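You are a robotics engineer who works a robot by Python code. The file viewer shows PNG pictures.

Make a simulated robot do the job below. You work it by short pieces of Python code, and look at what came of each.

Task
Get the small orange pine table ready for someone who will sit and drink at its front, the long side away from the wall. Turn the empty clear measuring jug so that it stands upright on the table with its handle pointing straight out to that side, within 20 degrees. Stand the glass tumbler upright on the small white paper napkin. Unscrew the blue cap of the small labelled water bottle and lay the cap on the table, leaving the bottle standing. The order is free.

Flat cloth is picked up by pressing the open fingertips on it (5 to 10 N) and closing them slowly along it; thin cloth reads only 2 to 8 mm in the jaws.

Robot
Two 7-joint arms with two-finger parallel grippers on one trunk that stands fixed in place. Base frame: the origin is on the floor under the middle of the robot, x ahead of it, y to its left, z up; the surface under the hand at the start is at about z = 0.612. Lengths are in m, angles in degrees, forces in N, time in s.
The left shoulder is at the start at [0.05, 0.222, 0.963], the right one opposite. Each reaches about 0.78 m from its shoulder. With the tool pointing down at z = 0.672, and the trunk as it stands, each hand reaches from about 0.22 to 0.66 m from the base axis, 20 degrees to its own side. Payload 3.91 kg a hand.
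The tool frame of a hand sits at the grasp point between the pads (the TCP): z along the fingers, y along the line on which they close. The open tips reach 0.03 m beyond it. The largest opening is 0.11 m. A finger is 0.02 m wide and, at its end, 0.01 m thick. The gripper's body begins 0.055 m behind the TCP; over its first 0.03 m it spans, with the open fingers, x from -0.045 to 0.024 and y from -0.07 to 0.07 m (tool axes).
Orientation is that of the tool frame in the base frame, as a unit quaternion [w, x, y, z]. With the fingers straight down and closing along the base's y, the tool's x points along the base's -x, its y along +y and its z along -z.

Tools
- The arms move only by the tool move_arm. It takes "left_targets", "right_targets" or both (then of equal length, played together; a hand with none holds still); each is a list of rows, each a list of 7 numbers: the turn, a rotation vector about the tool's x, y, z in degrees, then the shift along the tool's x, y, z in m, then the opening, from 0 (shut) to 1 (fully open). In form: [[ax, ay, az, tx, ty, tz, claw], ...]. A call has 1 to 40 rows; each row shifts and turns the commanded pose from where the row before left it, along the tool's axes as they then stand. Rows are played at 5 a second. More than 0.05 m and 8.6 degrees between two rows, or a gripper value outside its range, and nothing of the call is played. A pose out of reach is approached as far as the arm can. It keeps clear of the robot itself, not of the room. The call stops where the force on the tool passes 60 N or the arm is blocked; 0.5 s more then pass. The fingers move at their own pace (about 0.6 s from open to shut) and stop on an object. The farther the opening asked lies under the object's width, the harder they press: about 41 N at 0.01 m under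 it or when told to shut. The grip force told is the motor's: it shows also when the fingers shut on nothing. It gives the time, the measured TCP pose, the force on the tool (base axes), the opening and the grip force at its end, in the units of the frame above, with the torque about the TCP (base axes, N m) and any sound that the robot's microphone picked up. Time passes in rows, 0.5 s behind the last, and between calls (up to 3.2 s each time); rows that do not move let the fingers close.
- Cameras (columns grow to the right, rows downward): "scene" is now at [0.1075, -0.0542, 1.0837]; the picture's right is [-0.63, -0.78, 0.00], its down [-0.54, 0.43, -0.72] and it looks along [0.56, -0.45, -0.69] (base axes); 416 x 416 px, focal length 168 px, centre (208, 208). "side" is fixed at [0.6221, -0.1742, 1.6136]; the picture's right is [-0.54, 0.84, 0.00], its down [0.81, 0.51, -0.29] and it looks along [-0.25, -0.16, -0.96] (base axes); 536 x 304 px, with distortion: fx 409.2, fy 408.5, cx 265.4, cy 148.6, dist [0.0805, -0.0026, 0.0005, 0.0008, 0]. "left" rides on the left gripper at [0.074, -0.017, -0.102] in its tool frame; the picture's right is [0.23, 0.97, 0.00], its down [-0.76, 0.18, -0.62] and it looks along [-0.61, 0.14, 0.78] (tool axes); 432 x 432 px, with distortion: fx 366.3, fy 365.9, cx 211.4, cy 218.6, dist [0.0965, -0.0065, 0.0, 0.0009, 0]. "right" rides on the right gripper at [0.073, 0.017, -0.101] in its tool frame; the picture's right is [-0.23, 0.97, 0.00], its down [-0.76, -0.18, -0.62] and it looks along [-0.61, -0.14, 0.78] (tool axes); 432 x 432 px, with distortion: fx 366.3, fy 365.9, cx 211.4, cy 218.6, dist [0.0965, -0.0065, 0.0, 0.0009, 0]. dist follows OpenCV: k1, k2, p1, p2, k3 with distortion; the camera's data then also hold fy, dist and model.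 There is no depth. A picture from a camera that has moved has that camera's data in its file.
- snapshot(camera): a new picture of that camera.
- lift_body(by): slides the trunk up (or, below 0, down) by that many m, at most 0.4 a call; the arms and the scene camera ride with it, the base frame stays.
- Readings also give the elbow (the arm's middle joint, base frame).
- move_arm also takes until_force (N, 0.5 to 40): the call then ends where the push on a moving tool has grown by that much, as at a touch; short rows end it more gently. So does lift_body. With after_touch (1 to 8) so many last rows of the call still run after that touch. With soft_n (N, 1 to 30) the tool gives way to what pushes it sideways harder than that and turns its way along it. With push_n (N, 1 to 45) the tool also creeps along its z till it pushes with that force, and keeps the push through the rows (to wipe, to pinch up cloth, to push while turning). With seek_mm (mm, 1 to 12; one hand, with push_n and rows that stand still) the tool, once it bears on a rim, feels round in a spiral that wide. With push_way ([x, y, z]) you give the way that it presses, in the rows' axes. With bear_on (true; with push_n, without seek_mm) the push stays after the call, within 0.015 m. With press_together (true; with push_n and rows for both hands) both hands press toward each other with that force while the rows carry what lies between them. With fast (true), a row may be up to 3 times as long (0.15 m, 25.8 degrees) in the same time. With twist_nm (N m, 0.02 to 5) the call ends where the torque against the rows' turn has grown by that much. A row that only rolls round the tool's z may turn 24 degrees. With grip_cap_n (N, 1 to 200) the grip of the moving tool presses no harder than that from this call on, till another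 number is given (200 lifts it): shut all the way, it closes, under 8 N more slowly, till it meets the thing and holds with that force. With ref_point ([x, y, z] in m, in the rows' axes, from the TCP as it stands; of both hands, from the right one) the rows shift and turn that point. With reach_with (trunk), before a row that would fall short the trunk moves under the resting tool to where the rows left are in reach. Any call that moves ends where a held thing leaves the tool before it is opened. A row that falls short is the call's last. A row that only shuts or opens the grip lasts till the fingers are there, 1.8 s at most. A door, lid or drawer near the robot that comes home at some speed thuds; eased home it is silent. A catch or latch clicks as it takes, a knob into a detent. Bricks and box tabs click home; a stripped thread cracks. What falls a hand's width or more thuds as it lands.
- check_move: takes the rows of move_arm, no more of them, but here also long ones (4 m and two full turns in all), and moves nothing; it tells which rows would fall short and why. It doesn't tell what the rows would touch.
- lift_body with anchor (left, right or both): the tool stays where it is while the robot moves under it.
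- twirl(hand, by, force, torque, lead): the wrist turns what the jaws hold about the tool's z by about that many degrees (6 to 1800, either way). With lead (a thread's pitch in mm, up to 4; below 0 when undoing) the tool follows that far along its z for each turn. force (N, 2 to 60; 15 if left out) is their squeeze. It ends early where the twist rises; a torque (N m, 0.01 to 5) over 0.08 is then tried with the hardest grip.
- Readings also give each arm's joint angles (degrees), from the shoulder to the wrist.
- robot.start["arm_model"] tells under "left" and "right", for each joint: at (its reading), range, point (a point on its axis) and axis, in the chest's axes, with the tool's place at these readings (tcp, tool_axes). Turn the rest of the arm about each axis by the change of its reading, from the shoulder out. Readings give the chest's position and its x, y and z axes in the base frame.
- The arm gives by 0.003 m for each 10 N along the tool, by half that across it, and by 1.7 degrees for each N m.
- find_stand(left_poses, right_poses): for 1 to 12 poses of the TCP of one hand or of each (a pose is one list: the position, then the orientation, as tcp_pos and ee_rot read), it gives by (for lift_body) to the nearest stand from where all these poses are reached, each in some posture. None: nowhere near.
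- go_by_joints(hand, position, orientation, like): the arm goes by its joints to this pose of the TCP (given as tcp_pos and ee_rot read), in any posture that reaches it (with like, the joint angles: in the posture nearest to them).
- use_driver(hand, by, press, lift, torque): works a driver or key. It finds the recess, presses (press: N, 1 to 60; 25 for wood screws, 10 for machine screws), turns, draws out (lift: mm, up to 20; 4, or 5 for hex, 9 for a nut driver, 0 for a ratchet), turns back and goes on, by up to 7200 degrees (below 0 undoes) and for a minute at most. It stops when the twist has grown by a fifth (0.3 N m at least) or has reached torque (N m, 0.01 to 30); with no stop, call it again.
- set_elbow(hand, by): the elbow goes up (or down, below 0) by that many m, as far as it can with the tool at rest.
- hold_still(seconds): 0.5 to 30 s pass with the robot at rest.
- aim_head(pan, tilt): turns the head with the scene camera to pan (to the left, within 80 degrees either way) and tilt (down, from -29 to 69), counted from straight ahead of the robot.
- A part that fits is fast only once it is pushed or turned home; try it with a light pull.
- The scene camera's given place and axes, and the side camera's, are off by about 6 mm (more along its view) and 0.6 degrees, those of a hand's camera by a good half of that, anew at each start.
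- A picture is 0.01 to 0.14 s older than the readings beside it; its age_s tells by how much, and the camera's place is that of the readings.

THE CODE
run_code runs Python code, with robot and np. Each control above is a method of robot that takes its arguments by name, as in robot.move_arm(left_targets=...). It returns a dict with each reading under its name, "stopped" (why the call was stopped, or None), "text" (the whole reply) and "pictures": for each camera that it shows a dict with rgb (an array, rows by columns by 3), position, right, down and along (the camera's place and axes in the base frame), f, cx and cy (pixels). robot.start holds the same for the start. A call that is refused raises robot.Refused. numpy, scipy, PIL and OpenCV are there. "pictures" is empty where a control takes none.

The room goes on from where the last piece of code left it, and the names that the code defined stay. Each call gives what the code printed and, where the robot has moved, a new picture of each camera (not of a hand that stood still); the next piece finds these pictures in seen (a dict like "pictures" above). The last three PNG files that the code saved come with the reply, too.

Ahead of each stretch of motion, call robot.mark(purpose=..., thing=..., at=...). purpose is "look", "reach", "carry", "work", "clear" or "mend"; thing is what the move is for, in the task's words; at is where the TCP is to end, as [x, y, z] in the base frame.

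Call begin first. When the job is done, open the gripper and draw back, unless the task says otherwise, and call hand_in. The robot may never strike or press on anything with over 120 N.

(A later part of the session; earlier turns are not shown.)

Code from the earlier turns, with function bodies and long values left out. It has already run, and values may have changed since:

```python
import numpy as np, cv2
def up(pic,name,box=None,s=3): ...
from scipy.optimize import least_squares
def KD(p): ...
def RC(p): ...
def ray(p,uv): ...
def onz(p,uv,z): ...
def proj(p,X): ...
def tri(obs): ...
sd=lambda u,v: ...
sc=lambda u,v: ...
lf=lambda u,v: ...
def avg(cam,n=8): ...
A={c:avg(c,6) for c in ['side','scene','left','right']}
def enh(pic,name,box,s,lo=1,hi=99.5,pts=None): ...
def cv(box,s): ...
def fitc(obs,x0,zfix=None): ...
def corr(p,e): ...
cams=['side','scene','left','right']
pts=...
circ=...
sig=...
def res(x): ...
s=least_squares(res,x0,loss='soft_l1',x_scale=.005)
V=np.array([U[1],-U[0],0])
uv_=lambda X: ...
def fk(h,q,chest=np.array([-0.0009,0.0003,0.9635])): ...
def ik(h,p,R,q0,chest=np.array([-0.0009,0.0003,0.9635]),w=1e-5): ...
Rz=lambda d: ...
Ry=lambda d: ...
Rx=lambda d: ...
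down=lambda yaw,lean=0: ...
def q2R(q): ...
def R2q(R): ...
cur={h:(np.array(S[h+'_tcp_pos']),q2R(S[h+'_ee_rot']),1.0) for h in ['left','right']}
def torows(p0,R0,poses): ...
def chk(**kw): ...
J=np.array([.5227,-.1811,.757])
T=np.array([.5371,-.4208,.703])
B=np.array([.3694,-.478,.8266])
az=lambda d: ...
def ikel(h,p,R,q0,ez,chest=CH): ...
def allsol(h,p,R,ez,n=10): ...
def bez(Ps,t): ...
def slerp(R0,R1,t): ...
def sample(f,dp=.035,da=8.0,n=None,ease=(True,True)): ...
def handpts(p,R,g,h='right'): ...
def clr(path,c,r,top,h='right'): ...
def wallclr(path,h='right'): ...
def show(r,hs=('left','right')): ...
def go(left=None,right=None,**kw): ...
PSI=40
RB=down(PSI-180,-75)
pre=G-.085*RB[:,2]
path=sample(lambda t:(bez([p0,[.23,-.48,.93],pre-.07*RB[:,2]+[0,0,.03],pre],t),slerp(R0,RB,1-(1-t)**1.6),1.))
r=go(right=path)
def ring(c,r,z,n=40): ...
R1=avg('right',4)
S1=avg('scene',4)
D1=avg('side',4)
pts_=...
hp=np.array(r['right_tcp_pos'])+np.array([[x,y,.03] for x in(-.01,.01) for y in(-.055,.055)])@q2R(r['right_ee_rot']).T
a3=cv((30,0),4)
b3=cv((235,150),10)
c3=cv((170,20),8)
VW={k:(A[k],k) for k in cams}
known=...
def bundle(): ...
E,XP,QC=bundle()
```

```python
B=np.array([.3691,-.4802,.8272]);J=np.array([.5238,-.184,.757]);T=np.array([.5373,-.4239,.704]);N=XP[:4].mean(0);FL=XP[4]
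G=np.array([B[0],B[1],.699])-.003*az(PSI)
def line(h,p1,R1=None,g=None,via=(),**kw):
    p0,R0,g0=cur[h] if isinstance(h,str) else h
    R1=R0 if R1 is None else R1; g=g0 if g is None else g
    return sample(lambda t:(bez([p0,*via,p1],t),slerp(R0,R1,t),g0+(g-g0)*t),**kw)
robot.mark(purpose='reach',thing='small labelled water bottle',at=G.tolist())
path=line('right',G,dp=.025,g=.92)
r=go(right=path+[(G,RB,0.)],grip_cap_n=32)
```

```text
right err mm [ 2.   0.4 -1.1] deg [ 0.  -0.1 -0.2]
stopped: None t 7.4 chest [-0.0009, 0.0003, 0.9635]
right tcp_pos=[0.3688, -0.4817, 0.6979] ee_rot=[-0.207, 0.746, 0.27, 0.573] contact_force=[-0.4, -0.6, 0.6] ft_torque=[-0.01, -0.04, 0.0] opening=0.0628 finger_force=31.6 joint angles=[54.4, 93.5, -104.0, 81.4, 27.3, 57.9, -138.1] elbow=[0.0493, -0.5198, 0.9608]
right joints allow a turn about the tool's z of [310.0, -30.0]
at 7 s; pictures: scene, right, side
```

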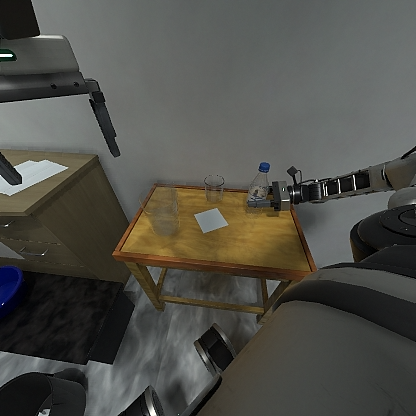

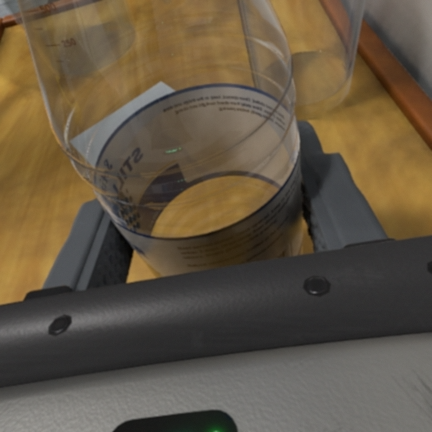

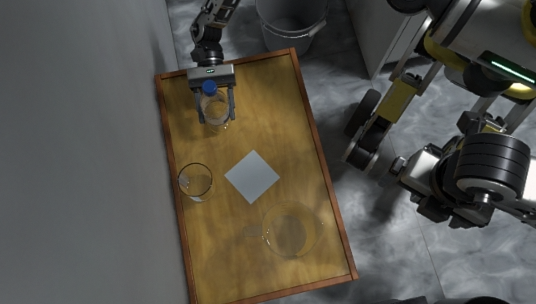

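```python
Gm=np.array(r['right_tcp_pos']);RGm=q2R(r['right_ee_rot']); capT=RGm.T@(B-Gm); R2=avg('right',2)
W=np.array([.365,-.142,.724]); RW=down(70-180,-75)
capW=W+RW@capT; print(capW)
pr=line('right',W,RW,via=[G+[0,0,.055],[.36,-.33,.728]],dp=.032,n=15)
RL=down(-100); Lpre=capW+[0,0,.055]
pl=line('left',Lpre,RL,g=.55,via=[Lpre+[0,0,.03]],n=15)
print(chk(right=pr,left=pl)); 
print(chk(left=pl+[(capW+[0,0,.013],down(-100+d),.3) for d in (0,80,160)]),clr(pr,J,.075,.757),clr(pr,T,.04,.704))
if 'every' in chk(right=pr,left=pl):
    robot.mark(purpose='carry',thing='small labelled water bottle',at=W.tolist())
    r=go(right=pr,left=pl)
```

```text
[ 0.3646 -0.1405  0.8533]
every row is in reach
every row is in reach 0.03739128978091722 0.10514774640919207
left err mm [ 0.2 -0.6 -0.5] deg [ 0.1  0.2 -0.1]
right err mm [ 2.8 -0.5  0.1] deg [-0.1  0.   0.1]
stopped: None t 10.8 chest [-0.0005, 0.0006, 0.9638]
left tcp_pos=[0.3648, -0.1411, 0.9078] ee_rot=[-0.002, 0.767, 0.642, -0.001] contact_force=[-0.1, 1.0, -0.1] ft_torque=[-0.03, -0.04, -0.01] opening=0.0617 finger_force=0.1 joint angles=[105.4, -12.5, -80.7, 71.1, 102.7, -100.3, -14.1] elbow=[0.3255, 0.1403, 1.0447]
right tcp_pos=[0.3678, -0.1425, 0.7241] ee_rot=[-0.349, 0.65, 0.456, 0.498] contact_force=[-0.2, 0.2, -0.2] ft_torque=[-0.02, -0.01, -0.02] opening=0.0628 finger_force=31.8 joint angles=[56.0, 74.4, -93.3, 119.3, 1.3, 20.2, -125.5] elbow=[0.1312, -0.5039, 0.9075]
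left joints allow a turn about the tool's z of [160.0, -190.0]
right joints allow a turn about the tool's z of [330.0, -100.0]
at 11 s; pictures: scene, right, left, side
```

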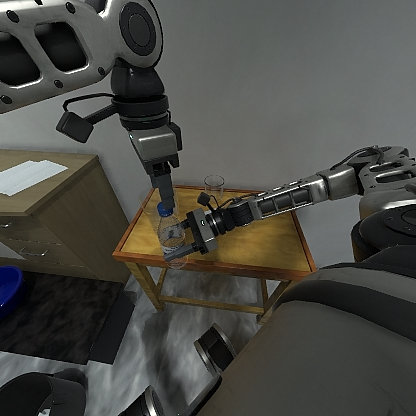

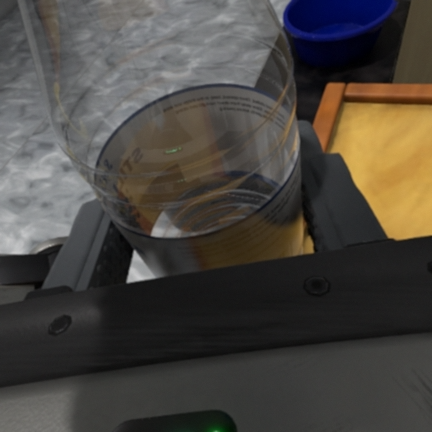

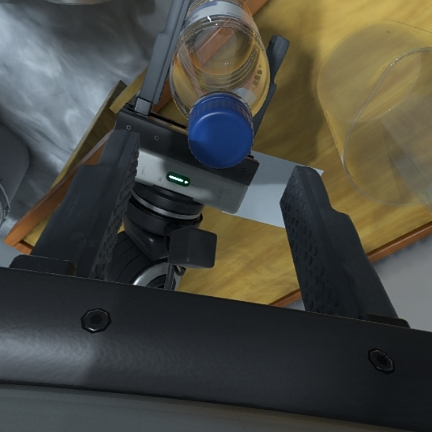

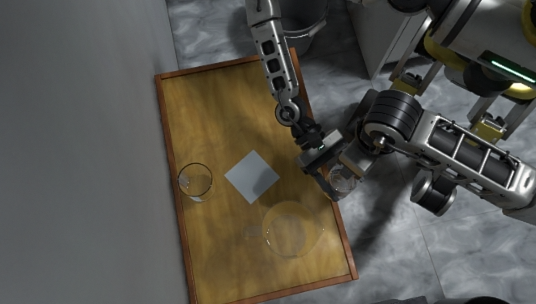

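```python
r2=r; L2=avg('left',4);S2=avg('scene',4)
capW=np.array(r['right_tcp_pos'])+q2R(r['right_ee_rot'])@capT; print(capW)
hpl=np.array(r['left_tcp_pos'])+np.array([[x,y,.03] for x in(-.01,.01) for y in(-.0308,.0308)])@q2R(r['left_ee_rot']).T
pp=np.vstack([hpl,ring(capW,.0155,capW[2],24),ring(capW,.0155,capW[2]-.02,24)])
enh(corr(L2,E['left']),'a.png',(100,60,330,220),5,pts=pp)
enh(corr(S2,E['scene']),'b.png',(140,170,200,240),14,pts=pp)
enh(L2,'c.png',(170,70,270,180),9)
```

```text
[ 0.3674 -0.1407  0.8534]
at 11 s; pictures: a.png, b.png, c.png
```

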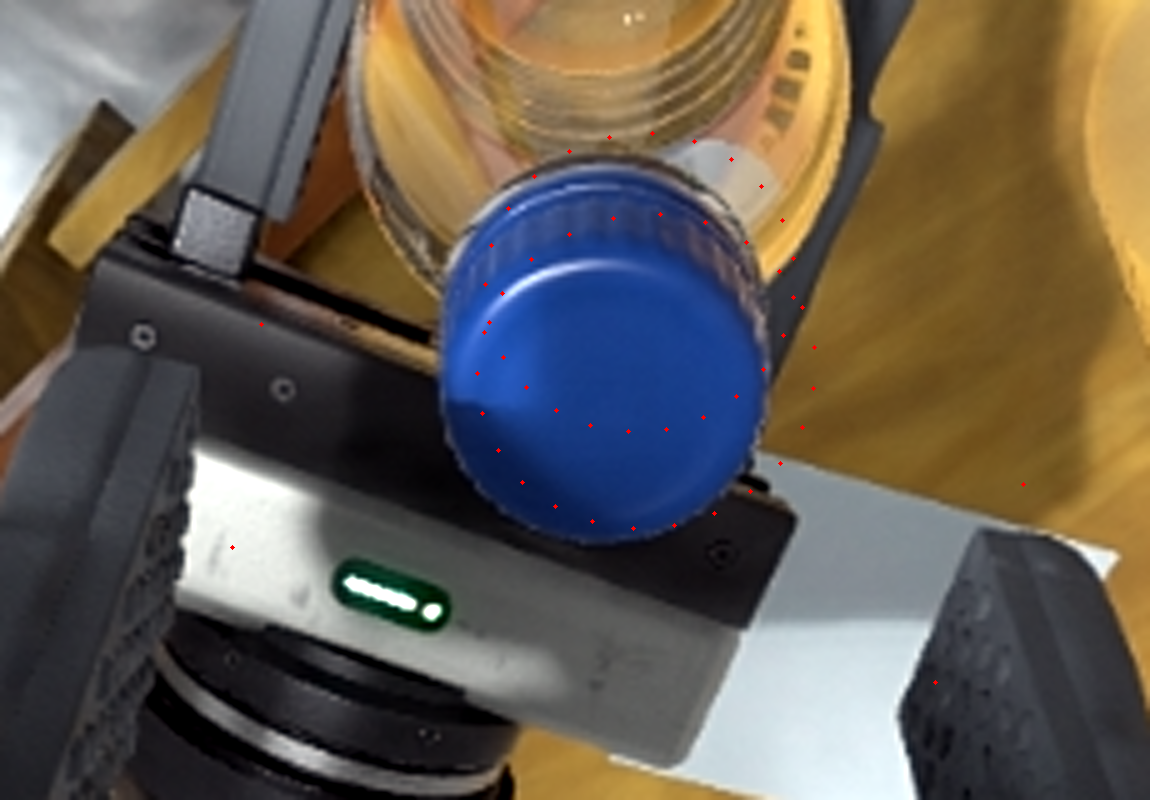

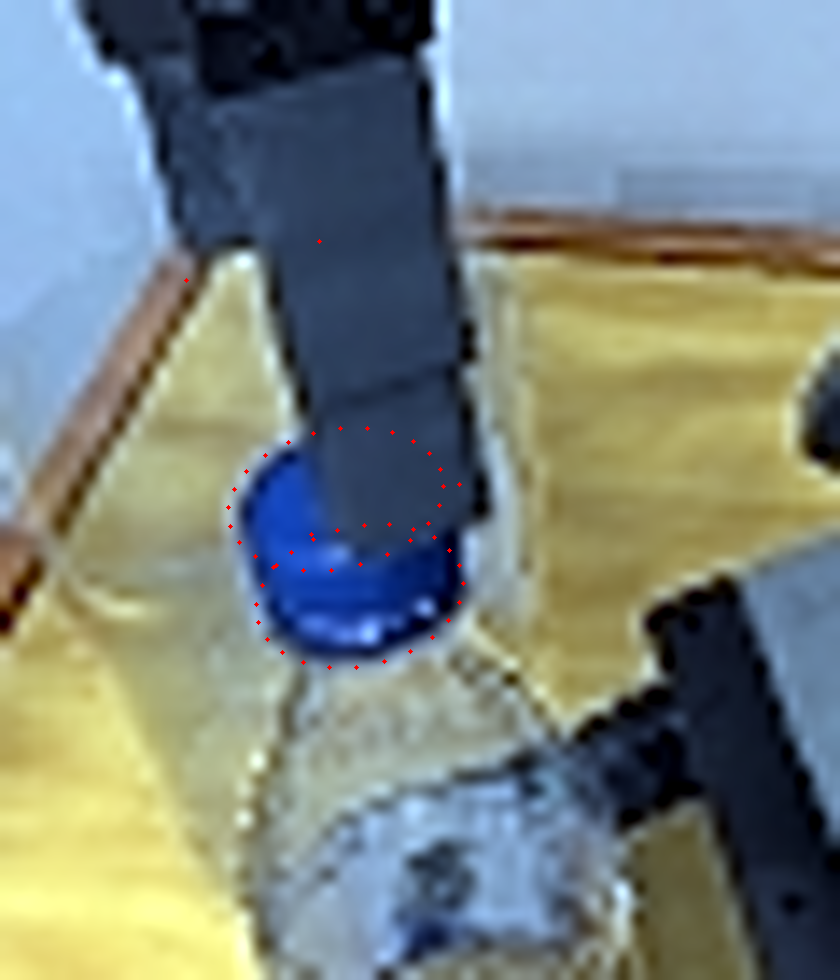

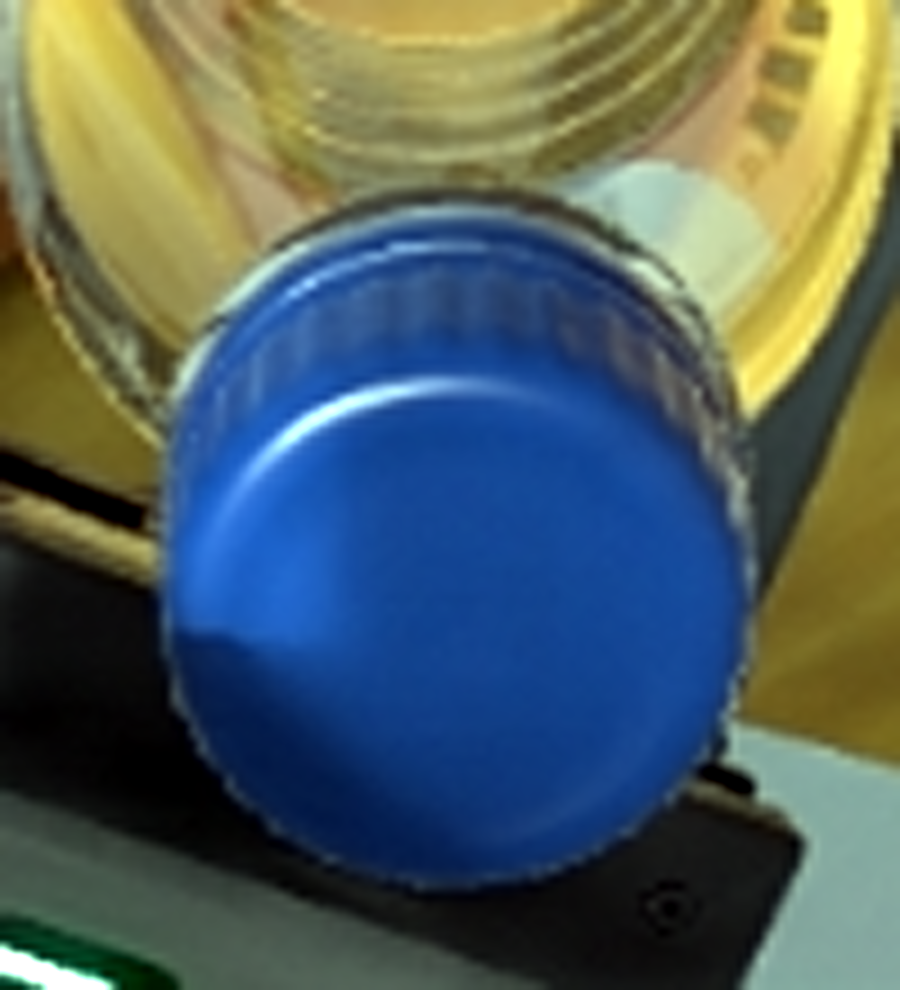

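```python
a4=cv((100,60),5);c4=cv((170,70),9);b4=cv((140,170),14)
VW['l2']=(L2,'left')
pu=proj(corr(L2,E['left']),hpl)
for uv in [(198,367),(186,575),(980,530),(898,717)]:
    i=np.linalg.norm(pu-a4(*uv),axis=1).argmin(); known.append(('l2',a4(*uv),hpl[i]))
pts[2].append(('l2',a4(1120,553)))
E,XP,QC=bundle()
CL=corr(L2,E['left']);CS=corr(S2,E['scene'])
print([(proj(CL,p)[0]-uv).round(1) for k,uv,p in known[4:]])
top=[(CL,c4(*q)) for q in [(163,610),(205,755),(320,855),(450,886),(590,853),(700,760),(752,615)]]
bot=[(CL,c4(*q)) for q in [(210,365),(320,258),(460,222),(600,258),(700,360)]]
for z in [.848,.851,.854]: print(z,fitc(top,[*capW,.015],z))
for z in [.833,.835,.837,.839]: print(z,fitc(bot,[*capW,.015],z))
```

```text
23.63009033214682 182 {'side': array([-0.0008,  0.0012, -0.0033, -0.0004,  0.003 , -0.0044]), 'scene': array([-0.0016, -0.0026, -0.0002, -0.004 ,  0.0059,  0.0068]), 'left': array([ 0.0007, -0.0056,  0.0005,  0.0062,  0.0087, -0.0008]), 'right': array([ 0.0001,  0.    , -0.0051,  0.003 , -0.0028,  0.0006])}
[[ 0.386  -0.3681  0.6127]
 [ 0.4118 -0.2713  0.612 ]
 [ 0.5075 -0.2968  0.612 ]
 [ 0.4822 -0.3933  0.6126]
 [ 0.5181  0.0076  0.6154]
 [ 0.3525 -0.7058  0.6153]
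 [ 0.3691 -0.4801  0.8275]
 [ 0.5198 -0.0149  0.6124]]
{'jrim': array([ 0.5234, -0.1826,  0.7549,  0.059 ]), 'jbase': array([ 0.5235, -0.1826,  0.6166,  0.0474]), 'trim': array([ 0.5377, -0.4235,  0.7036,  0.0386]), 'ltop': array([ 0.3691, -0.4803,  0.7244,  0.032 ]), 'lbot': array([ 0.3691, -0.4803,  0.676 ,  0.032 ])}
[array([ 2.3, -0.6]), array([-0.2,  1.8]), array([ 0. , -1.3]), array([-0.6,  0.4])]
0.848 (array([ 0.3672, -0.1422,  0.8517,  0.0154]), array([ 0. , -0. , -0. ,  0.1, -0. , -0.1,  0.1]))
0.851 (array([ 0.3671, -0.1407,  0.8534,  0.0151]), array([ 0. , -0. , -0. ,  0.1, -0. , -0.1,  0.1]))
0.854 (array([ 0.367 , -0.1391,  0.8516,  0.0148]), array([ 0. , -0. , -0. ,  0.1, -0. , -0.1,  0.1]))
0.833 (array([ 0.3673, -0.1418,  0.8534,  0.0154]), array([ 0., -0., -0.,  0., -0.]))
0.835 (array([ 0.3672, -0.1409,  0.8533,  0.0152]), array([ 0., -0., -0.,  0., -0.]))
0.837 (array([ 0.3671, -0.14  ,  0.8534,  0.015 ]), array([ 0., -0., -0.,  0., -0.]))
0.839 (array([ 0.367 , -0.1391,  0.8532,  0.0149]), array([ 0., -0., -0.,  0., -0.]))
at 11 s; pictures: none, as the robot has not moved
```

```python
LC=np.array([.3671,-.1404,.8685])
robot.mark(purpose='reach',thing='blue cap',at=LC.tolist())
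r=go(left=line('left',LC,g=.42,dp=.018)+[(LC,RL,0.)],grip_cap_n=35)
show(r,['right'])
```

```text
left err mm [-1.6 -1.4  1.7] deg [ 0.2  0.1 -0.1]
stopped: None t 12.6 chest [-0.0005, 0.0006, 0.9638]
left tcp_pos=[0.3655, -0.1418, 0.8702] ee_rot=[-0.002, 0.767, 0.642, 0.001] contact_force=[0.9, 1.3, 0.3] ft_torque=[-0.01, 0.01, -0.03] opening=0.0304 finger_force=32.0 joint angles=[101.2, -11.8, -83.7, 73.8, 99.5, -97.0, -13.4] elbow=[0.3277, 0.1419, 1.0213]
left joints allow a turn about the tool's z of [160.0, -190.0]
stopped: None t 12.6 chest [-0.0005, 0.0006, 0.9638]
right tcp_pos=[0.3673, -0.1422, 0.7241] ee_rot=[-0.348, 0.65, 0.455, 0.499] contact_force=[0.4, 0.2, -0.7] ft_torque=[-0.01, -0.04, -0.02] opening=0.0628 finger_force=31.9 joint angles=[56.0, 74.5, -93.3, 119.3, 1.3, 20.2, -125.5] elbow=[0.1298, -0.5044, 0.9035]
left joints allow a turn about the tool's z of [160.0, -190.0]
at 13 s; pictures: scene, left, side
```

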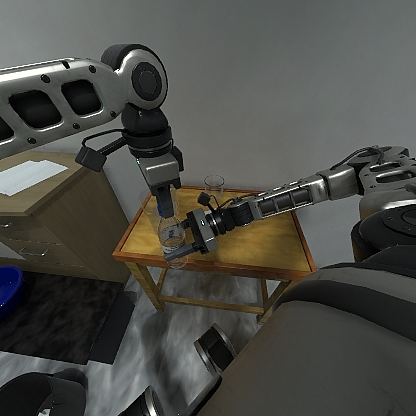

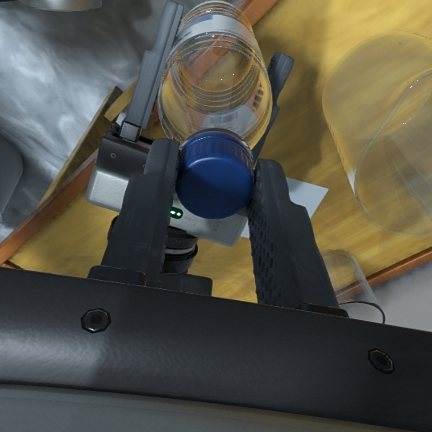

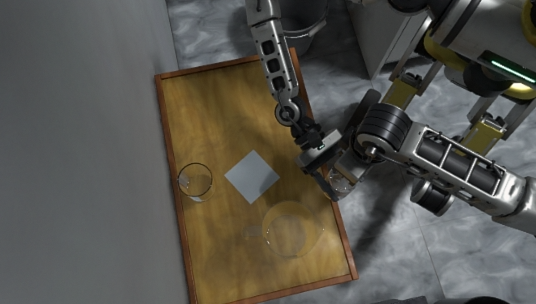

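```python
robot.mark(purpose='work',thing='blue cap',at=(LC+[0,0,.006]).tolist())
r=robot.twirl(hand='left',by=-900,force=35,torque=1.5,lead=-3)
print(r['text'])
```

```text
time_s: 24.7
left_tcp_pos: [0.3681, -0.1415, 0.8786]
left_ee_rot: [0.0, -0.573, 0.82, 0.0]
left_contact_force: [0.2, -0.1, -0.1]
left_ft_torque: [0.02, -0.02, -0.01]
left_opening: 0.0304
left_finger_force: 31.2
left_joint angles: [99.2, -12.3, -79.5, 73.4, 96.2, -100.5, 157.1]
left_elbow: [0.3307, 0.1377, 1.0139]
right_tcp_pos: [0.3672, -0.142, 0.724]
right_ee_rot: [-0.348, 0.65, 0.456, 0.498]
right_contact_force: [-0.2, 0.4, -0.9]
right_ft_torque: [0.0, 0.03, -0.03]
right_opening: 0.0628
right_finger_force: 31.7
right_joint angles: [56.2, 74.5, -93.4, 119.4, 1.2, 20.2, -125.3]
right_elbow: [0.1304, -0.5042, 0.9066]
trunk travel left (down, up): [-0.206, 0.276]
chest position: [0.0001, -0.001, 0.9639]
chest axes: [[1.0, 0.0, 0.0], [0.0, 1.0, 0.0], [0.0, 0.0, 1.0]]
head pan, tilt: [-38.8, 43.7]
fingers rolled: -350.0
strokes: 3
stopped: it has come off its thread and is still held
at 25 s; pictures: scene, left, side
```

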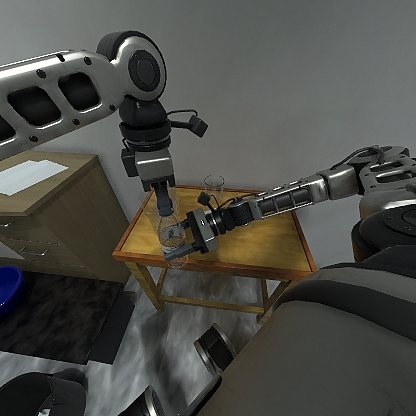

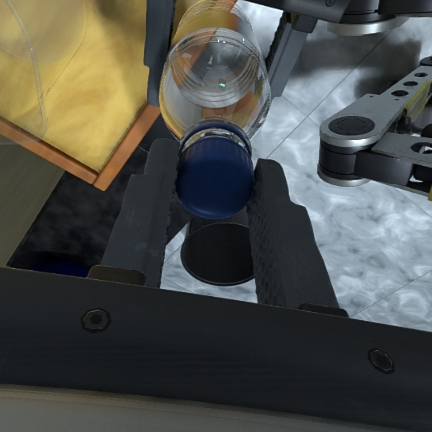

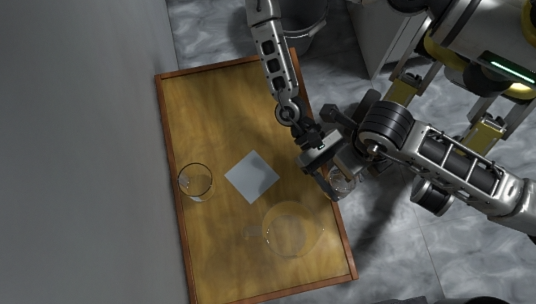

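```python
cur['left']=(np.array(r['left_tcp_pos']),q2R(r['left_ee_rot']),0.)
Lup=cur['left'][0]+[0,0,.03]
SP=J+.045*az(125)
for p in [[.385,-.19],[.39,-.185],[.395,-.18],[.40,-.175]]:
  for l in [0,3,6]:
    for y in [0,12]:
      P_=np.array([*p,.645]);R_=Rx(-l)@down(y)
      pl=[(Lup,cur['left'][1],0.)]+line((Lup,cur['left'][1],0.),P_,R_,via=[[.37,-.15,.85],P_+[-.005,.01,.09]])
      print(p,uv_(P_).round(3),l,y,round(clr(pl,J,.06,.757,'left'),3),round(clr(pl,SP,.03,.757,'left'),3),chk(left=pl)[:130])
```

```text
[0.385, -0.19] [-0.233  0.043] 0 0 0.032 0.038 left hand would fall short: row 11, 12 (row 11: the arm would meet the other arm; short by 0.023 m and 6.0 degrees; the last pose 
[0.385, -0.19] [-0.233  0.043] 0 12 0.025 0.046 left hand would fall short: row 10, 11 (row 10: the arm would meet the other arm; short by 0.024 m and 5.0 degrees; the last pose 
[0.385, -0.19] [-0.233  0.043] 3 0 0.033 0.038 every row is in reach
[0.385, -0.19] [-0.233  0.043] 3 12 0.025 0.044 every row is in reach
[0.385, -0.19] [-0.233  0.043] 6 0 0.033 0.038 every row is in reach
[0.385, -0.19] [-0.233  0.043] 6 12 0.026 0.042 every row is in reach
[0.39, -0.185] [-0.226  0.043] 0 0 0.027 0.033 every row is in reach
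[0.39, -0.185] [-0.226  0.043] 0 12 0.02 0.04 every row is in reach
[0.39, -0.185] [-0.226  0.043] 3 0 0.028 0.033 every row is in reach
[0.39, -0.185] [-0.226  0.043] 3 12 0.02 0.038 every row is in reach
[0.39, -0.185] [-0.226  0.043] 6 0 0.028 0.033 every row is in reach
[0.39, -0.185] [-0.226  0.043] 6 12 0.021 0.036 every row is in reach
[0.395, -0.18] [-0.219  0.043] 0 0 0.023 0.028 every row is in reach
[0.395, -0.18] [-0.219  0.043] 0 12 0.015 0.033 every row is in reach
[0.395, -0.18] [-0.219  0.043] 3 0 0.023 0.028 every row is in reach
[0.395, -0.18] [-0.219  0.043] 3 12 0.017 0.032 every row is in reach
[0.395, -0.18] [-0.219  0.043] 6 0 0.023 0.028 every row is in reach
[0.395, -0.18] [-0.219  0.043] 6 12 0.016 0.03 every row is in reach
[0.4, -0.175] [-0.212  0.043] 0 0 0.018 0.023 every row is in reach
[0.4, -0.175] [-0.212  0.043] 0 12 0.012 0.027 every row is in reach
[0.4, -0.175] [-0.212  0.043] 3 0 0.018 0.024 every row is in reach
[0.4, -0.175] [-0.212  0.043] 3 12 0.011 0.025 every row is in reach
[0.4, -0.175] [-0.212  0.043] 6 0 0.018 0.024 every row is in reach
[0.4, -0.175] [-0.212  0.043] 6 12 0.009 0.024 every row is in reach
at 25 s; pictures: scene, side
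```

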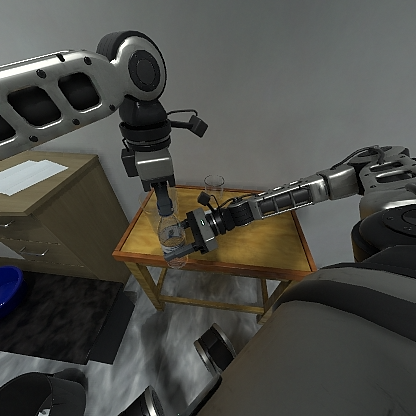

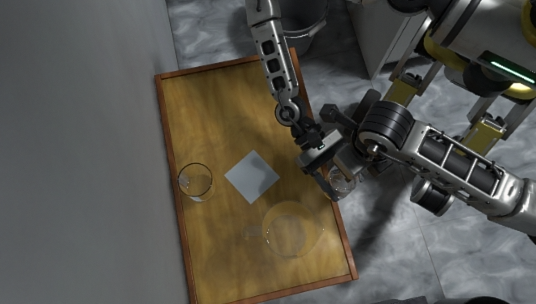

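```python
robot.mark(purpose='work',thing='blue cap',at=Lup.tolist())
r=go(left=line('left',Lup,dp=.012),until_force=8)
if not r['stopped'] and r['left_opening']>.025:
    CP=np.array([.391,-.187,.645]);RCP=Rx(-2)@down(0)
    Gb=G+[0,0,.005]
    pr=line('right',Gb,RB,via=[[.36,-.33,.726],G+[0,0,.045]],dp=.032,n=15)
    pl=line('left',CP+[-.004,.006,.075],RCP,via=[Lup+[0,0,.01],[.38,-.165,.86]],n=15)
    # gap between left hand and the moving bottle
    print([round(clr([l],q[0],.033,q[0][2]+.129,'left'),3) for l,q in zip(pl,pr)],clr(pl,J,.06,.757,'left'),clr(pl,SP,.03,.757,'left'))
    gap=min(clr([l],q[0],.033,q[0][2]+.129,'left') for l,q in zip(pl,pr)); ck=chk(left=pl,right=pr);print(ck)
    if gap>.015 and 'every' in ck:
        robot.mark(purpose='carry',thing='small labelled water bottle',at=G.tolist())
        r=go(left=pl,right=pr)
```

```text
left err mm [-1.5  0.1 -2.3] deg [0. 0. 0.]
stopped: None t 26.4 chest [0.001, 0.0002, 0.9661]
left tcp_pos=[0.3666, -0.1414, 0.9063] ee_rot=[0.0, -0.573, 0.82, 0.0] contact_force=[0.3, -1.1, 0.3] ft_torque=[-0.05, -0.02, 0.02] opening=0.0304 finger_force=31.1 joint angles=[105.6, -12.3, -81.4, 71.2, 102.8, -99.5, 155.6] elbow=[0.3267, 0.1407, 1.0449]
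left joints allow a turn about the tool's z of [320.0, -20.0]
[0.026, 0.026, 0.026, 0.039, 0.059, 0.081, 0.09, 0.091, 0.1, 0.115, 0.136, 0.159, 0.182, 0.198, 0.2] 0.036639182919946875 0.03975723948316955
every row is in reach
left err mm [-1.1 -1.7 -0.6] deg [ 0.2 -0.1  0.1]
right err mm [ 1.7 -0.3 -0.3] deg [-0.   0.1  0.1]
stopped: None t 30.0 chest [0.0005, 0.0002, 0.9634]
left tcp_pos=[0.3859, -0.1827, 0.7194] ee_rot=[0.001, -0.001, 1.0, -0.016] contact_force=[0.0, -0.4, -0.1] ft_torque=[0.02, 0.0, 0.0] opening=0.0304 finger_force=31.6 joint angles=[84.8, -19.4, -95.0, 61.7, 87.3, -83.0, 81.6] elbow=[0.3273, 0.1037, 0.9358]
right tcp_pos=[0.3685, -0.4824, 0.7037] ee_rot=[-0.209, 0.746, 0.272, 0.571] contact_force=[-0.1, -0.1, -0.4] ft_torque=[-0.04, 0.01, -0.01] opening=0.0628 finger_force=31.3 joint angles=[45.7, 94.5, -94.9, 82.5, 27.0, 57.6, -137.4] elbow=[0.046, -0.5211, 0.9623]
left joints allow a turn about the tool's z of [250.0, -90.0]
right joints allow a turn about the tool's z of [310.0, -30.0]
at 30 s; pictures: scene, right, left, side
```

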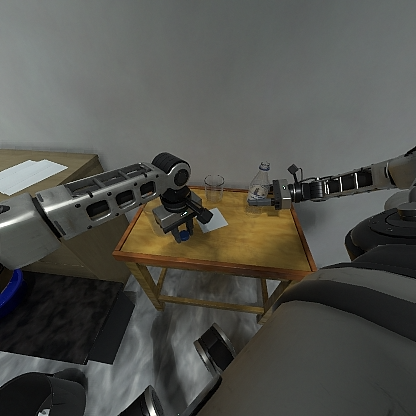

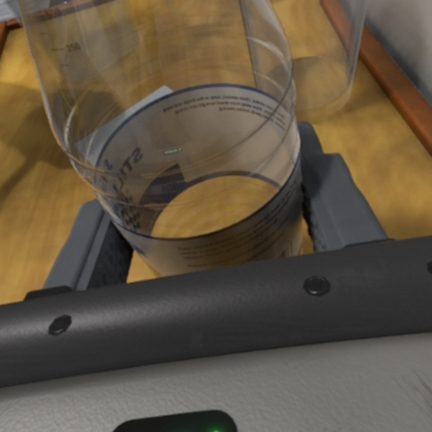

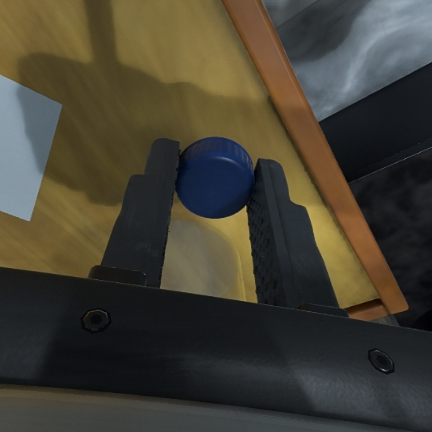

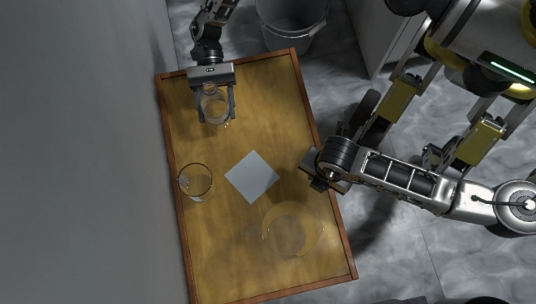

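```python
robot.mark(purpose='carry',thing='small labelled water bottle',at=G.tolist())
r=go(right=[(G+[0,0,z],RB,0.) for z in (.003,.0015,0,-.001,-.002,-.003)],until_force=2.5)
if r['stopped'] or r['right_contact_force'][2]>1.5:
    robot.mark(purpose='clear',thing='small labelled water bottle',at=G.tolist())
    p_,R_,_=cur['right']
    r=go(right=[(p_,R_,1.)])
pl=line('left',CP+[0,0,.005],dp=.025)
print(chk(left=pl+[(CP-[0,0,.004],RCP,0)]))
```

```text
right err mm [ 1.8 -0.5  1.1] deg [-0.   0.1  0.1]
stopped: stopped in row 6 (right hand): the force on the tool changed by as much as was asked; the commanded pose now lies on the row's line, as far along as the tool got t 31.9 chest [0.0005, 0.0002, 0.9633]
right tcp_pos=[0.3686, -0.4826, 0.6971] ee_rot=[-0.209, 0.746, 0.272, 0.571] contact_force=[0.0, -0.3, -0.1] ft_torque=[0.02, -0.03, 0.02] opening=0.0628 finger_force=31.7 joint angles=[45.3, 93.5, -95.2, 81.1, 27.6, 58.2, -138.0] elbow=[0.0512, -0.5224, 0.9593]
right joints allow a turn about the tool's z of [310.0, -30.0]
stopped in row 6 (right hand) the force on the tool changed by as much as was asked; the commanded pose now lies on the row's line, as far along as the tool got
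right err mm [ 0.   0.1 -0.1] deg [0. 0. 0.]
stopped: None t 32.7 chest [0.0005, 0.0002, 0.9634]
right tcp_pos=[0.3686, -0.4825, 0.697] ee_rot=[-0.209, 0.746, 0.272, 0.571] contact_force=[0.4, 0.6, 0.3] ft_torque=[0.02, 0.02, 0.0] opening=0.1103 finger_force=0.1 joint angles=[45.3, 93.5, -95.2, 81.1, 27.6, 58.2, -138.0] elbow=[0.0512, -0.5224, 0.9593]
left_mean force [-0.04, 0.15, -0.1]
right_mean force [-0.05, 0.28, 0.08]
right joints allow a turn about the tool's z of [310.0, -30.0]
every row is in reach
at 33 s; pictures: scene, right, side
```

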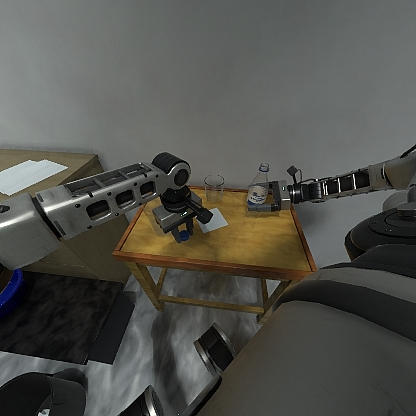

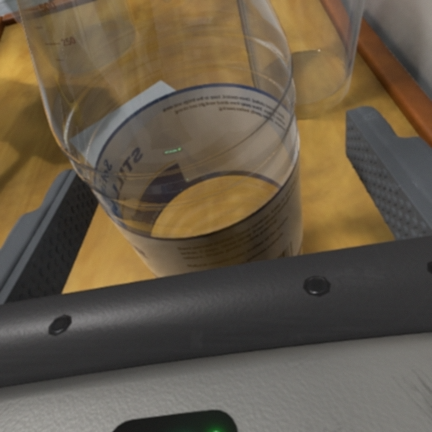

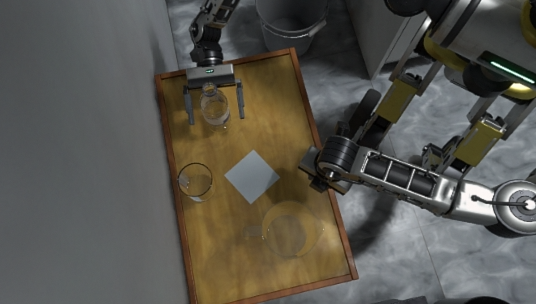

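```python
robot.mark(purpose='carry',thing='blue cap',at=CP.tolist())
pl=line('left',CP+[0,0,.005],dp=.025)+[(CP+[0,0,z],RCP,0.) for z in (.003,.001,-.001,-.003,-.005)]
r=go(left=pl,until_force=3)
show(r,['right'])
```

```text
left err mm [-0.8 -1.9  2.1] deg [ 0.2 -0.1  0.1]
stopped: stopped in row 8 (left hand): the force on the tool changed by as much as was asked; the commanded pose now lies on the row's line, as far along as the tool got t 37.2 chest [0.0005, 0.0002, 0.9633]
left tcp_pos=[0.3902, -0.1889, 0.6421] ee_rot=[0.001, -0.001, 1.0, -0.016] contact_force=[-0.8, -1.5, 0.7] ft_torque=[0.0, 0.03, -0.02] opening=0.0304 finger_force=31.2 joint angles=[75.4, -23.0, -99.8, 52.0, 82.1, -76.8, 77.1] elbow=[0.308, 0.0846, 0.8915]
left joints allow a turn about the tool's z of [250.0, -90.0]
stopped in row 8 (left hand) the force on the tool changed by as much as was asked; the commanded pose now lies on the row's line, as far along as the tool got
stopped: stopped in row 8 (left hand): the force on the tool changed by as much as was asked; the commanded pose now lies on the row's line, as far along as the tool got t 37.2 chest [0.0005, 0.0002, 0.9633]
right tcp_pos=[0.3686, -0.4825, 0.697] ee_rot=[-0.209, 0.746, 0.272, 0.571] contact_force=[0.3, -0.1, 0.0] ft_torque=[-0.02, 0.0, -0.05] opening=0.1103 finger_force=0.2 joint angles=[45.3, 93.5, -95.2, 81.1, 27.6, 58.2, -138.0] elbow=[0.0489, -0.5218, 0.9613]
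left joints allow a turn about the tool's z of [250.0, -90.0]
stopped in row 8 (left hand) the force on the tool changed by as much as was asked; the commanded pose now lies on the row's line, as far along as the tool got
at 37 s; pictures: scene, left, side
```

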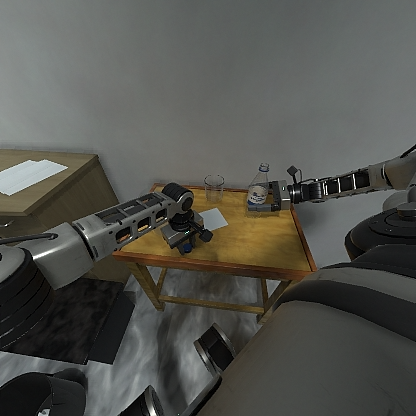

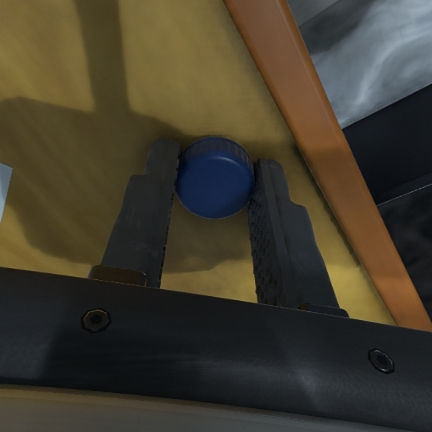

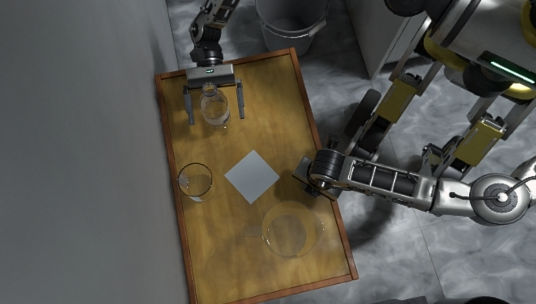

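```python
def clrB(path,h='right'): return min(clr(path,B,.033,.765,h),clr(path,B,.025,.79,h),clr(path,B,.017,.826,h))
RT=down(-44.8); TG=np.array([T[0],T[1],.698]); Tpre=TG+[0,0,.08]-.004*V
p0,R0,_=cur['right']
sm=lambda t,a_,b_:(lambda u:u*u*(3-2*u))(np.clip((t-a_)/(b_-a_),0,1))
best=[]
for c1,c2,c3,a_,b_ in [([.27,-.565,.80],[.28,-.47,1.02],[.50,-.36,.95],.1,.9),([.28,-.555,.82],[.27,-.44,.98],[.50,-.35,.93],.1,.9),([.29,-.547,.86],[.30,-.44,.99],[.50,-.36,.92],.1,.9)]:
    pr=sample(lambda t:(bez([p0,c1,c2,c3,Tpre],t),slerp(R0,RT,sm(t,a_,b_)),1.),dp=.035)
    print(len(pr),[round(clrB([q]),3) for q in pr],wallclr(pr),max(q[0][2] for q in pr))
    print(chk(right=pr+[(TG,RT,1),(N+[0,0,.1],RT,1),(J+.085*az(-55)+[0,0,.06],down(-55),1)]+[(J+.085*az(d)+[0,0,-.01],down(d),1) for d in (-55,-100,-140,-180,-225)]))
    best.append(pr)
```

```text
22 [0.022, 0.022, 0.021, 0.024, 0.024, 0.023, 0.033, 0.047, 0.06, 0.066, 0.063, 0.06, 0.057, 0.053, 0.05, 0.047, 0.05, 0.058, 0.071, 0.074, 0.078, 0.08] 0.02608990098338615 0.9220758140831207
right hand would fall short: row 28, 29, 30 (row 28: the arm would meet the other arm; short by 0.02 m and 14.0 degrees; the last pose is in reach with the trunk moved by 0.05 m; with reach_with the robot looks for a place from which the rows are in reach)
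22 [0.022, 0.021, 0.017, 0.019, 0.013, 0.01, 0.023, 0.036, 0.049, 0.062, 0.063, 0.057, 0.051, 0.045, 0.039, 0.036, 0.042, 0.057, 0.069, 0.073, 0.078, 0.08] 0.02608990098338615 0.9044391540153072
right hand would fall short: row 28, 29, 30 (row 28: the arm would meet the other arm; short by 0.019 m and 13.0 degrees; the last pose is in reach with the trunk moved by 0.05 m; with reach_with the robot looks for a place from which the rows are in reach)
22 [0.021, 0.022, 0.019, 0.023, 0.023, 0.024, 0.038, 0.051, 0.064, 0.064, 0.061, 0.056, 0.052, 0.046, 0.04, 0.038, 0.042, 0.055, 0.068, 0.073, 0.077, 0.08] 0.02608990098338615 0.9117437939505225
right hand would fall short: row 28, 29, 30 (row 28: the arm would meet the other arm; short by 0.02 m and 14.0 degrees; the last pose is in reach with the trunk moved by -0.15 m; with reach_with the robot looks for a place from which the rows are in reach)
at 37 s; pictures: scene, side
```

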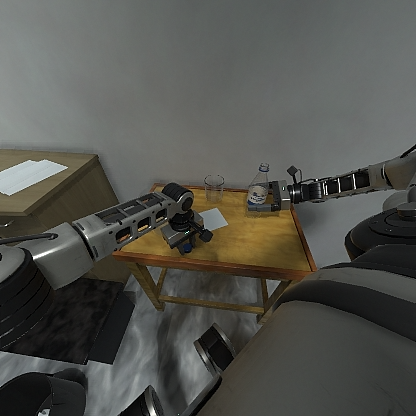

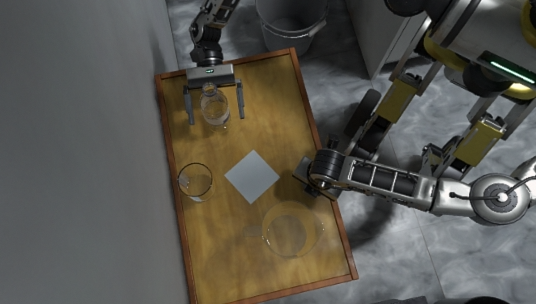

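```python
pL,RLc,_=cur['left']; Lpark=np.array([.34,.10,.83])
pl=[(pL,RLc,.37)]+line((pL,RLc,.37),Lpark,down(0),via=[pL+[0,.003,.10],[.355,-.11,.82]],dp=.04)
pl=[(p,R,.37+.63*float(sm(p[2],.66,.78))) for p,R,g in pl]
print(clr(pl,J,.06,.757,'left'),clr(pl,SP,.03,.757,'left'),chk(left=pl))
robot.mark(purpose='clear',thing='blue cap',at=Lpark.tolist())
r=go(left=pl)
RT=down(-44.8,12); TG=np.array([T[0],T[1],.697])-.002*V; Tpre=TG-.08*RT[:,2]
pr=sample(lambda t:(bez([p0,[.265,-.569,.80],[.28,-.47,1.02],[.49,-.35,.95],Tpre],t),slerp(R0,RT,sm(t,.12,.9)),1.),dp=.035)
ck=chk(right=pr+[(TG,RT,1),(N+[0,0,.085],RT,1),(J+.085*az(-55)+[0,0,.06],down(-55),1)]+[(J+.085*az(d)+[0,0,-.01],down(d),1) for d in (-55,-100,-140,-180,-225)])
print(clrB(pr),wallclr(pr),ck)
if 'every' in ck and clrB(pr)>.018 and not r['stopped']:
    robot.mark(purpose='reach',thing='glass tumbler',at=Tpre.tolist())
    r=go(right=pr)
```

```text
0.028764297306915945 0.03315563457658638 every row is in reach
left err mm [-0.2  1.5 -1.5] deg [-0.1 -0.2  0. ]
stopped: None t 40.5 chest [-0.0005, 0.0002, 0.9613]
left tcp_pos=[0.3398, 0.1015, 0.8285] ee_rot=[0.002, 0.0, 1.0, -0.001] contact_force=[-0.5, -0.1, -1.4] ft_torque=[-0.04, 0.02, 0.0] opening=0.1098 finger_force=0.0 joint angles=[93.3, 37.0, -81.4, 122.2, 97.8, -97.4, 86.0] elbow=[0.2995, 0.3851, 0.9802]
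left joints allow a turn about the tool's z of [250.0, -90.0]
0.021633518246719413 0.05314133718679692 every row is in reach
right err mm [-0.2 -2.1  0.6] deg [-0.1 -0.3 -0.4]
stopped: None t 45.5 chest [0.0011, 0.0001, 0.9626]
right tcp_pos=[0.5239, -0.4129, 0.7759] ee_rot=[0.099, 0.382, 0.918, -0.04] contact_force=[0.0, 0.2, 0.6] ft_torque=[-0.01, -0.02, -0.01] opening=0.1103 finger_force=0.0 joint angles=[-52.6, 135.8, 25.6, 80.5, -66.7, 56.9, -116.5] elbow=[0.2355, -0.424, 1.0806]
right joints allow a turn about the tool's z of [290.0, -60.0]
at 46 s; pictures: scene, right, left, side
```

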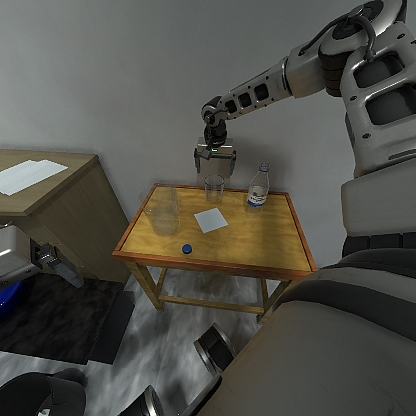

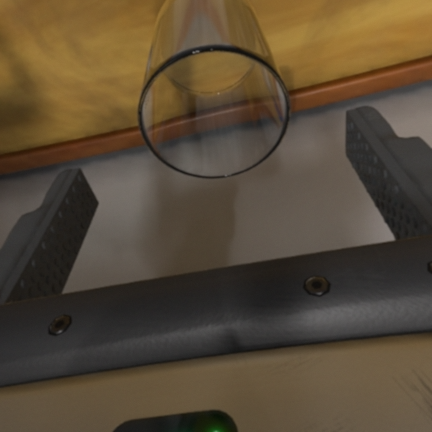

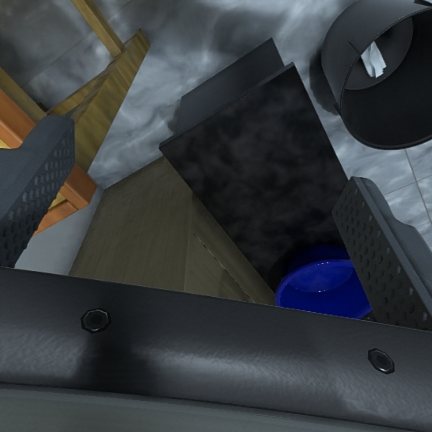

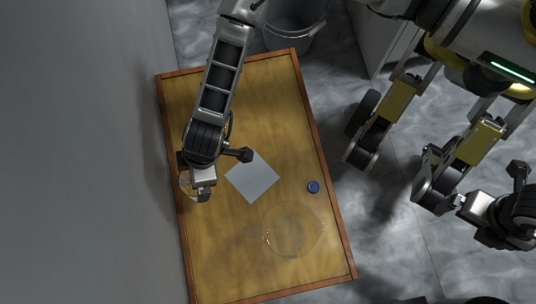

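```python
R3=avg('right',3);CR=corr(R3,E['right'])
g=R3['rgbf'].mean(2)
from scipy.ndimage import map_coordinates
obs=[]
for t in np.linspace(0,2*np.pi,24,endpoint=False):
    rr=np.linspace(.032,.045,60);uv=proj(CR,np.c_[T[0]+rr*np.cos(t),T[1]+rr*np.sin(t),rr*0+.704])
    v=map_coordinates(g,[uv[:,1],uv[:,0]],order=1);obs.append((CR,uv[v.argmin()]))
for z in [.700,.703,.706]: print(z,fitc(obs,[*T,.038],z))
enh(CR,'a.png',(110,0,320,200),4,pts=ring(T,.0385,.704))
pr=line('right',TG,dp=.025)
print(chk(right=pr+[(TG+[0,0,.025],RT,0),(TG+(N-T)*[1,1,0]+[0,0,.02],RT,0),(TG+(N-T)*[1,1,0],RT,0)]))
```

```text
0.7 (array([ 0.5396, -0.4243,  0.7002,  0.0391]), array([-0. , -0.5, -0.9, -0.3,  0.4,  0.1, -0.1, -0. , -0.4,  0.7,  0.6,  0.2,  0.5, -0.4, -0.4, -0.6, -0.4, -0.4, -0.2,  0.2,  0.4,  1.3,  0.4,  0.1]))
0.703 (array([ 0.5383, -0.4226,  0.704 ,  0.0383]), array([-0. , -0.5, -0.9, -0.3,  0.4,  0.1, -0.1, -0. , -0.4,  0.7,  0.6,  0.2,  0.5, -0.4, -0.4, -0.6, -0.4, -0.4, -0.2,  0.2,  0.4,  1.3,  0.3,  0.1]))
0.706 (array([ 0.537 , -0.4208,  0.704 ,  0.0376]), array([-0. , -0.5, -0.9, -0.3,  0.3,  0.1, -0. , -0. , -0.4,  0.7,  0.5,  0.2,  0.5, -0.4, -0.4, -0.6, -0.4, -0.4, -0.2,  0.2,  0.3,  1.2,  0.3,  0.1]))
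every row is in reach
at 46 s; pictures: scene, side, a.png
```

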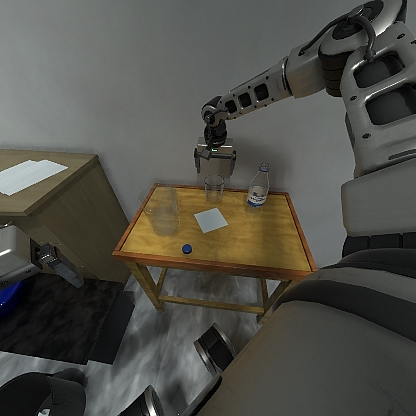

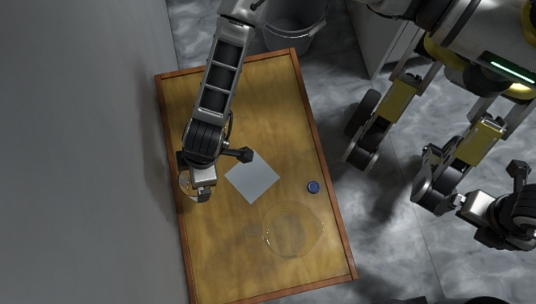

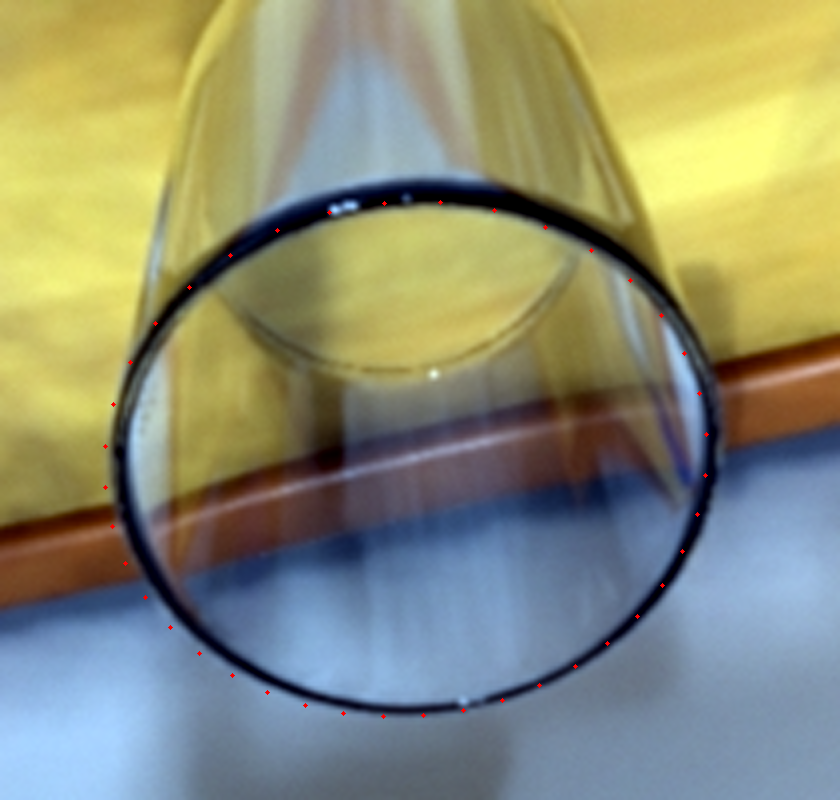

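```python
T=np.array([.5383,-.4227,.703]); TG=np.array([T[0],T[1]+.0007,.691])
robot.mark(purpose='reach',thing='glass tumbler',at=TG.tolist())
r=go(right=line('right',TG,dp=.025,g=.95)+[(TG,RT,0.)],grip_cap_n=16)
```

```text
right err mm [-1.6 -1.9  0.8] deg [-0.1 -0.1 -0. ]
stopped: None t 48.6 chest [0.0011, 0.0001, 0.9628]
right tcp_pos=[0.5367, -0.4239, 0.6918] ee_rot=[0.098, 0.379, 0.919, -0.04] contact_force=[0.3, -0.6, -0.3] ft_torque=[0.05, -0.04, 0.02] opening=0.0797 finger_force=14.2 joint angles=[-66.4, 139.4, 25.0, 71.8, -63.5, 47.1, -119.6] elbow=[0.2689, -0.4109, 1.0413]
right joints allow a turn about the tool's z of [290.0, -50.0]
at 49 s; pictures: scene, right, side
```

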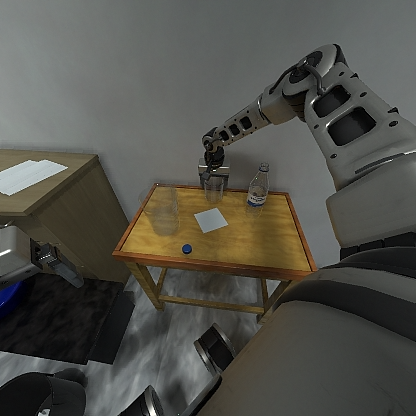

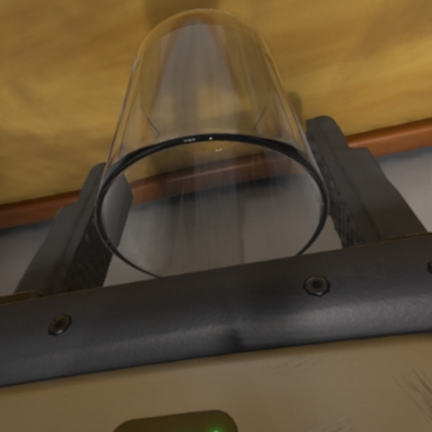

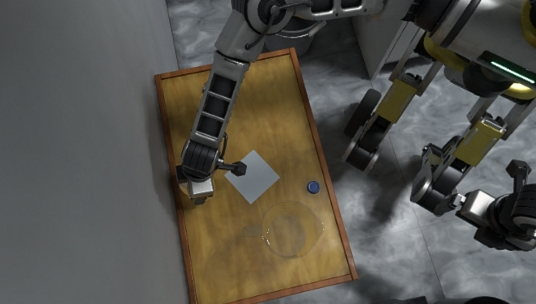

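```python
N=XP[:4].mean(0); TN=TG+(N-T)*[1,1,0]; print(N,TN)
robot.mark(purpose='carry',thing='glass tumbler',at=TN.tolist())
r=go(right=line('right',TN+[0,0,.008],via=[TG+[0,0,.04],TN+[0,0,.04]],dp=.022))
```

```text
[ 0.4469 -0.3324  0.6123] [ 0.4469 -0.3317  0.691 ]
right err mm [0.2 0.4 2. ] deg [ 0.1 -0.1 -0.1]
stopped: None t 50.9 chest [0.0012, -0.0, 0.9629]
right tcp_pos=[0.4471, -0.3313, 0.701] ee_rot=[0.097, 0.38, 0.919, -0.039] contact_force=[-0.1, 0.0, -2.0] ft_torque=[0.05, 0.0, 0.0] opening=0.0797 finger_force=14.1 joint angles=[-53.1, 137.6, 20.9, 105.8, -85.3, 45.3, -85.5] elbow=[0.2431, -0.4183, 1.0828]
right joints allow a turn about the tool's z of [260.0, -80.0]
at 51 s; pictures: scene, right, side
```

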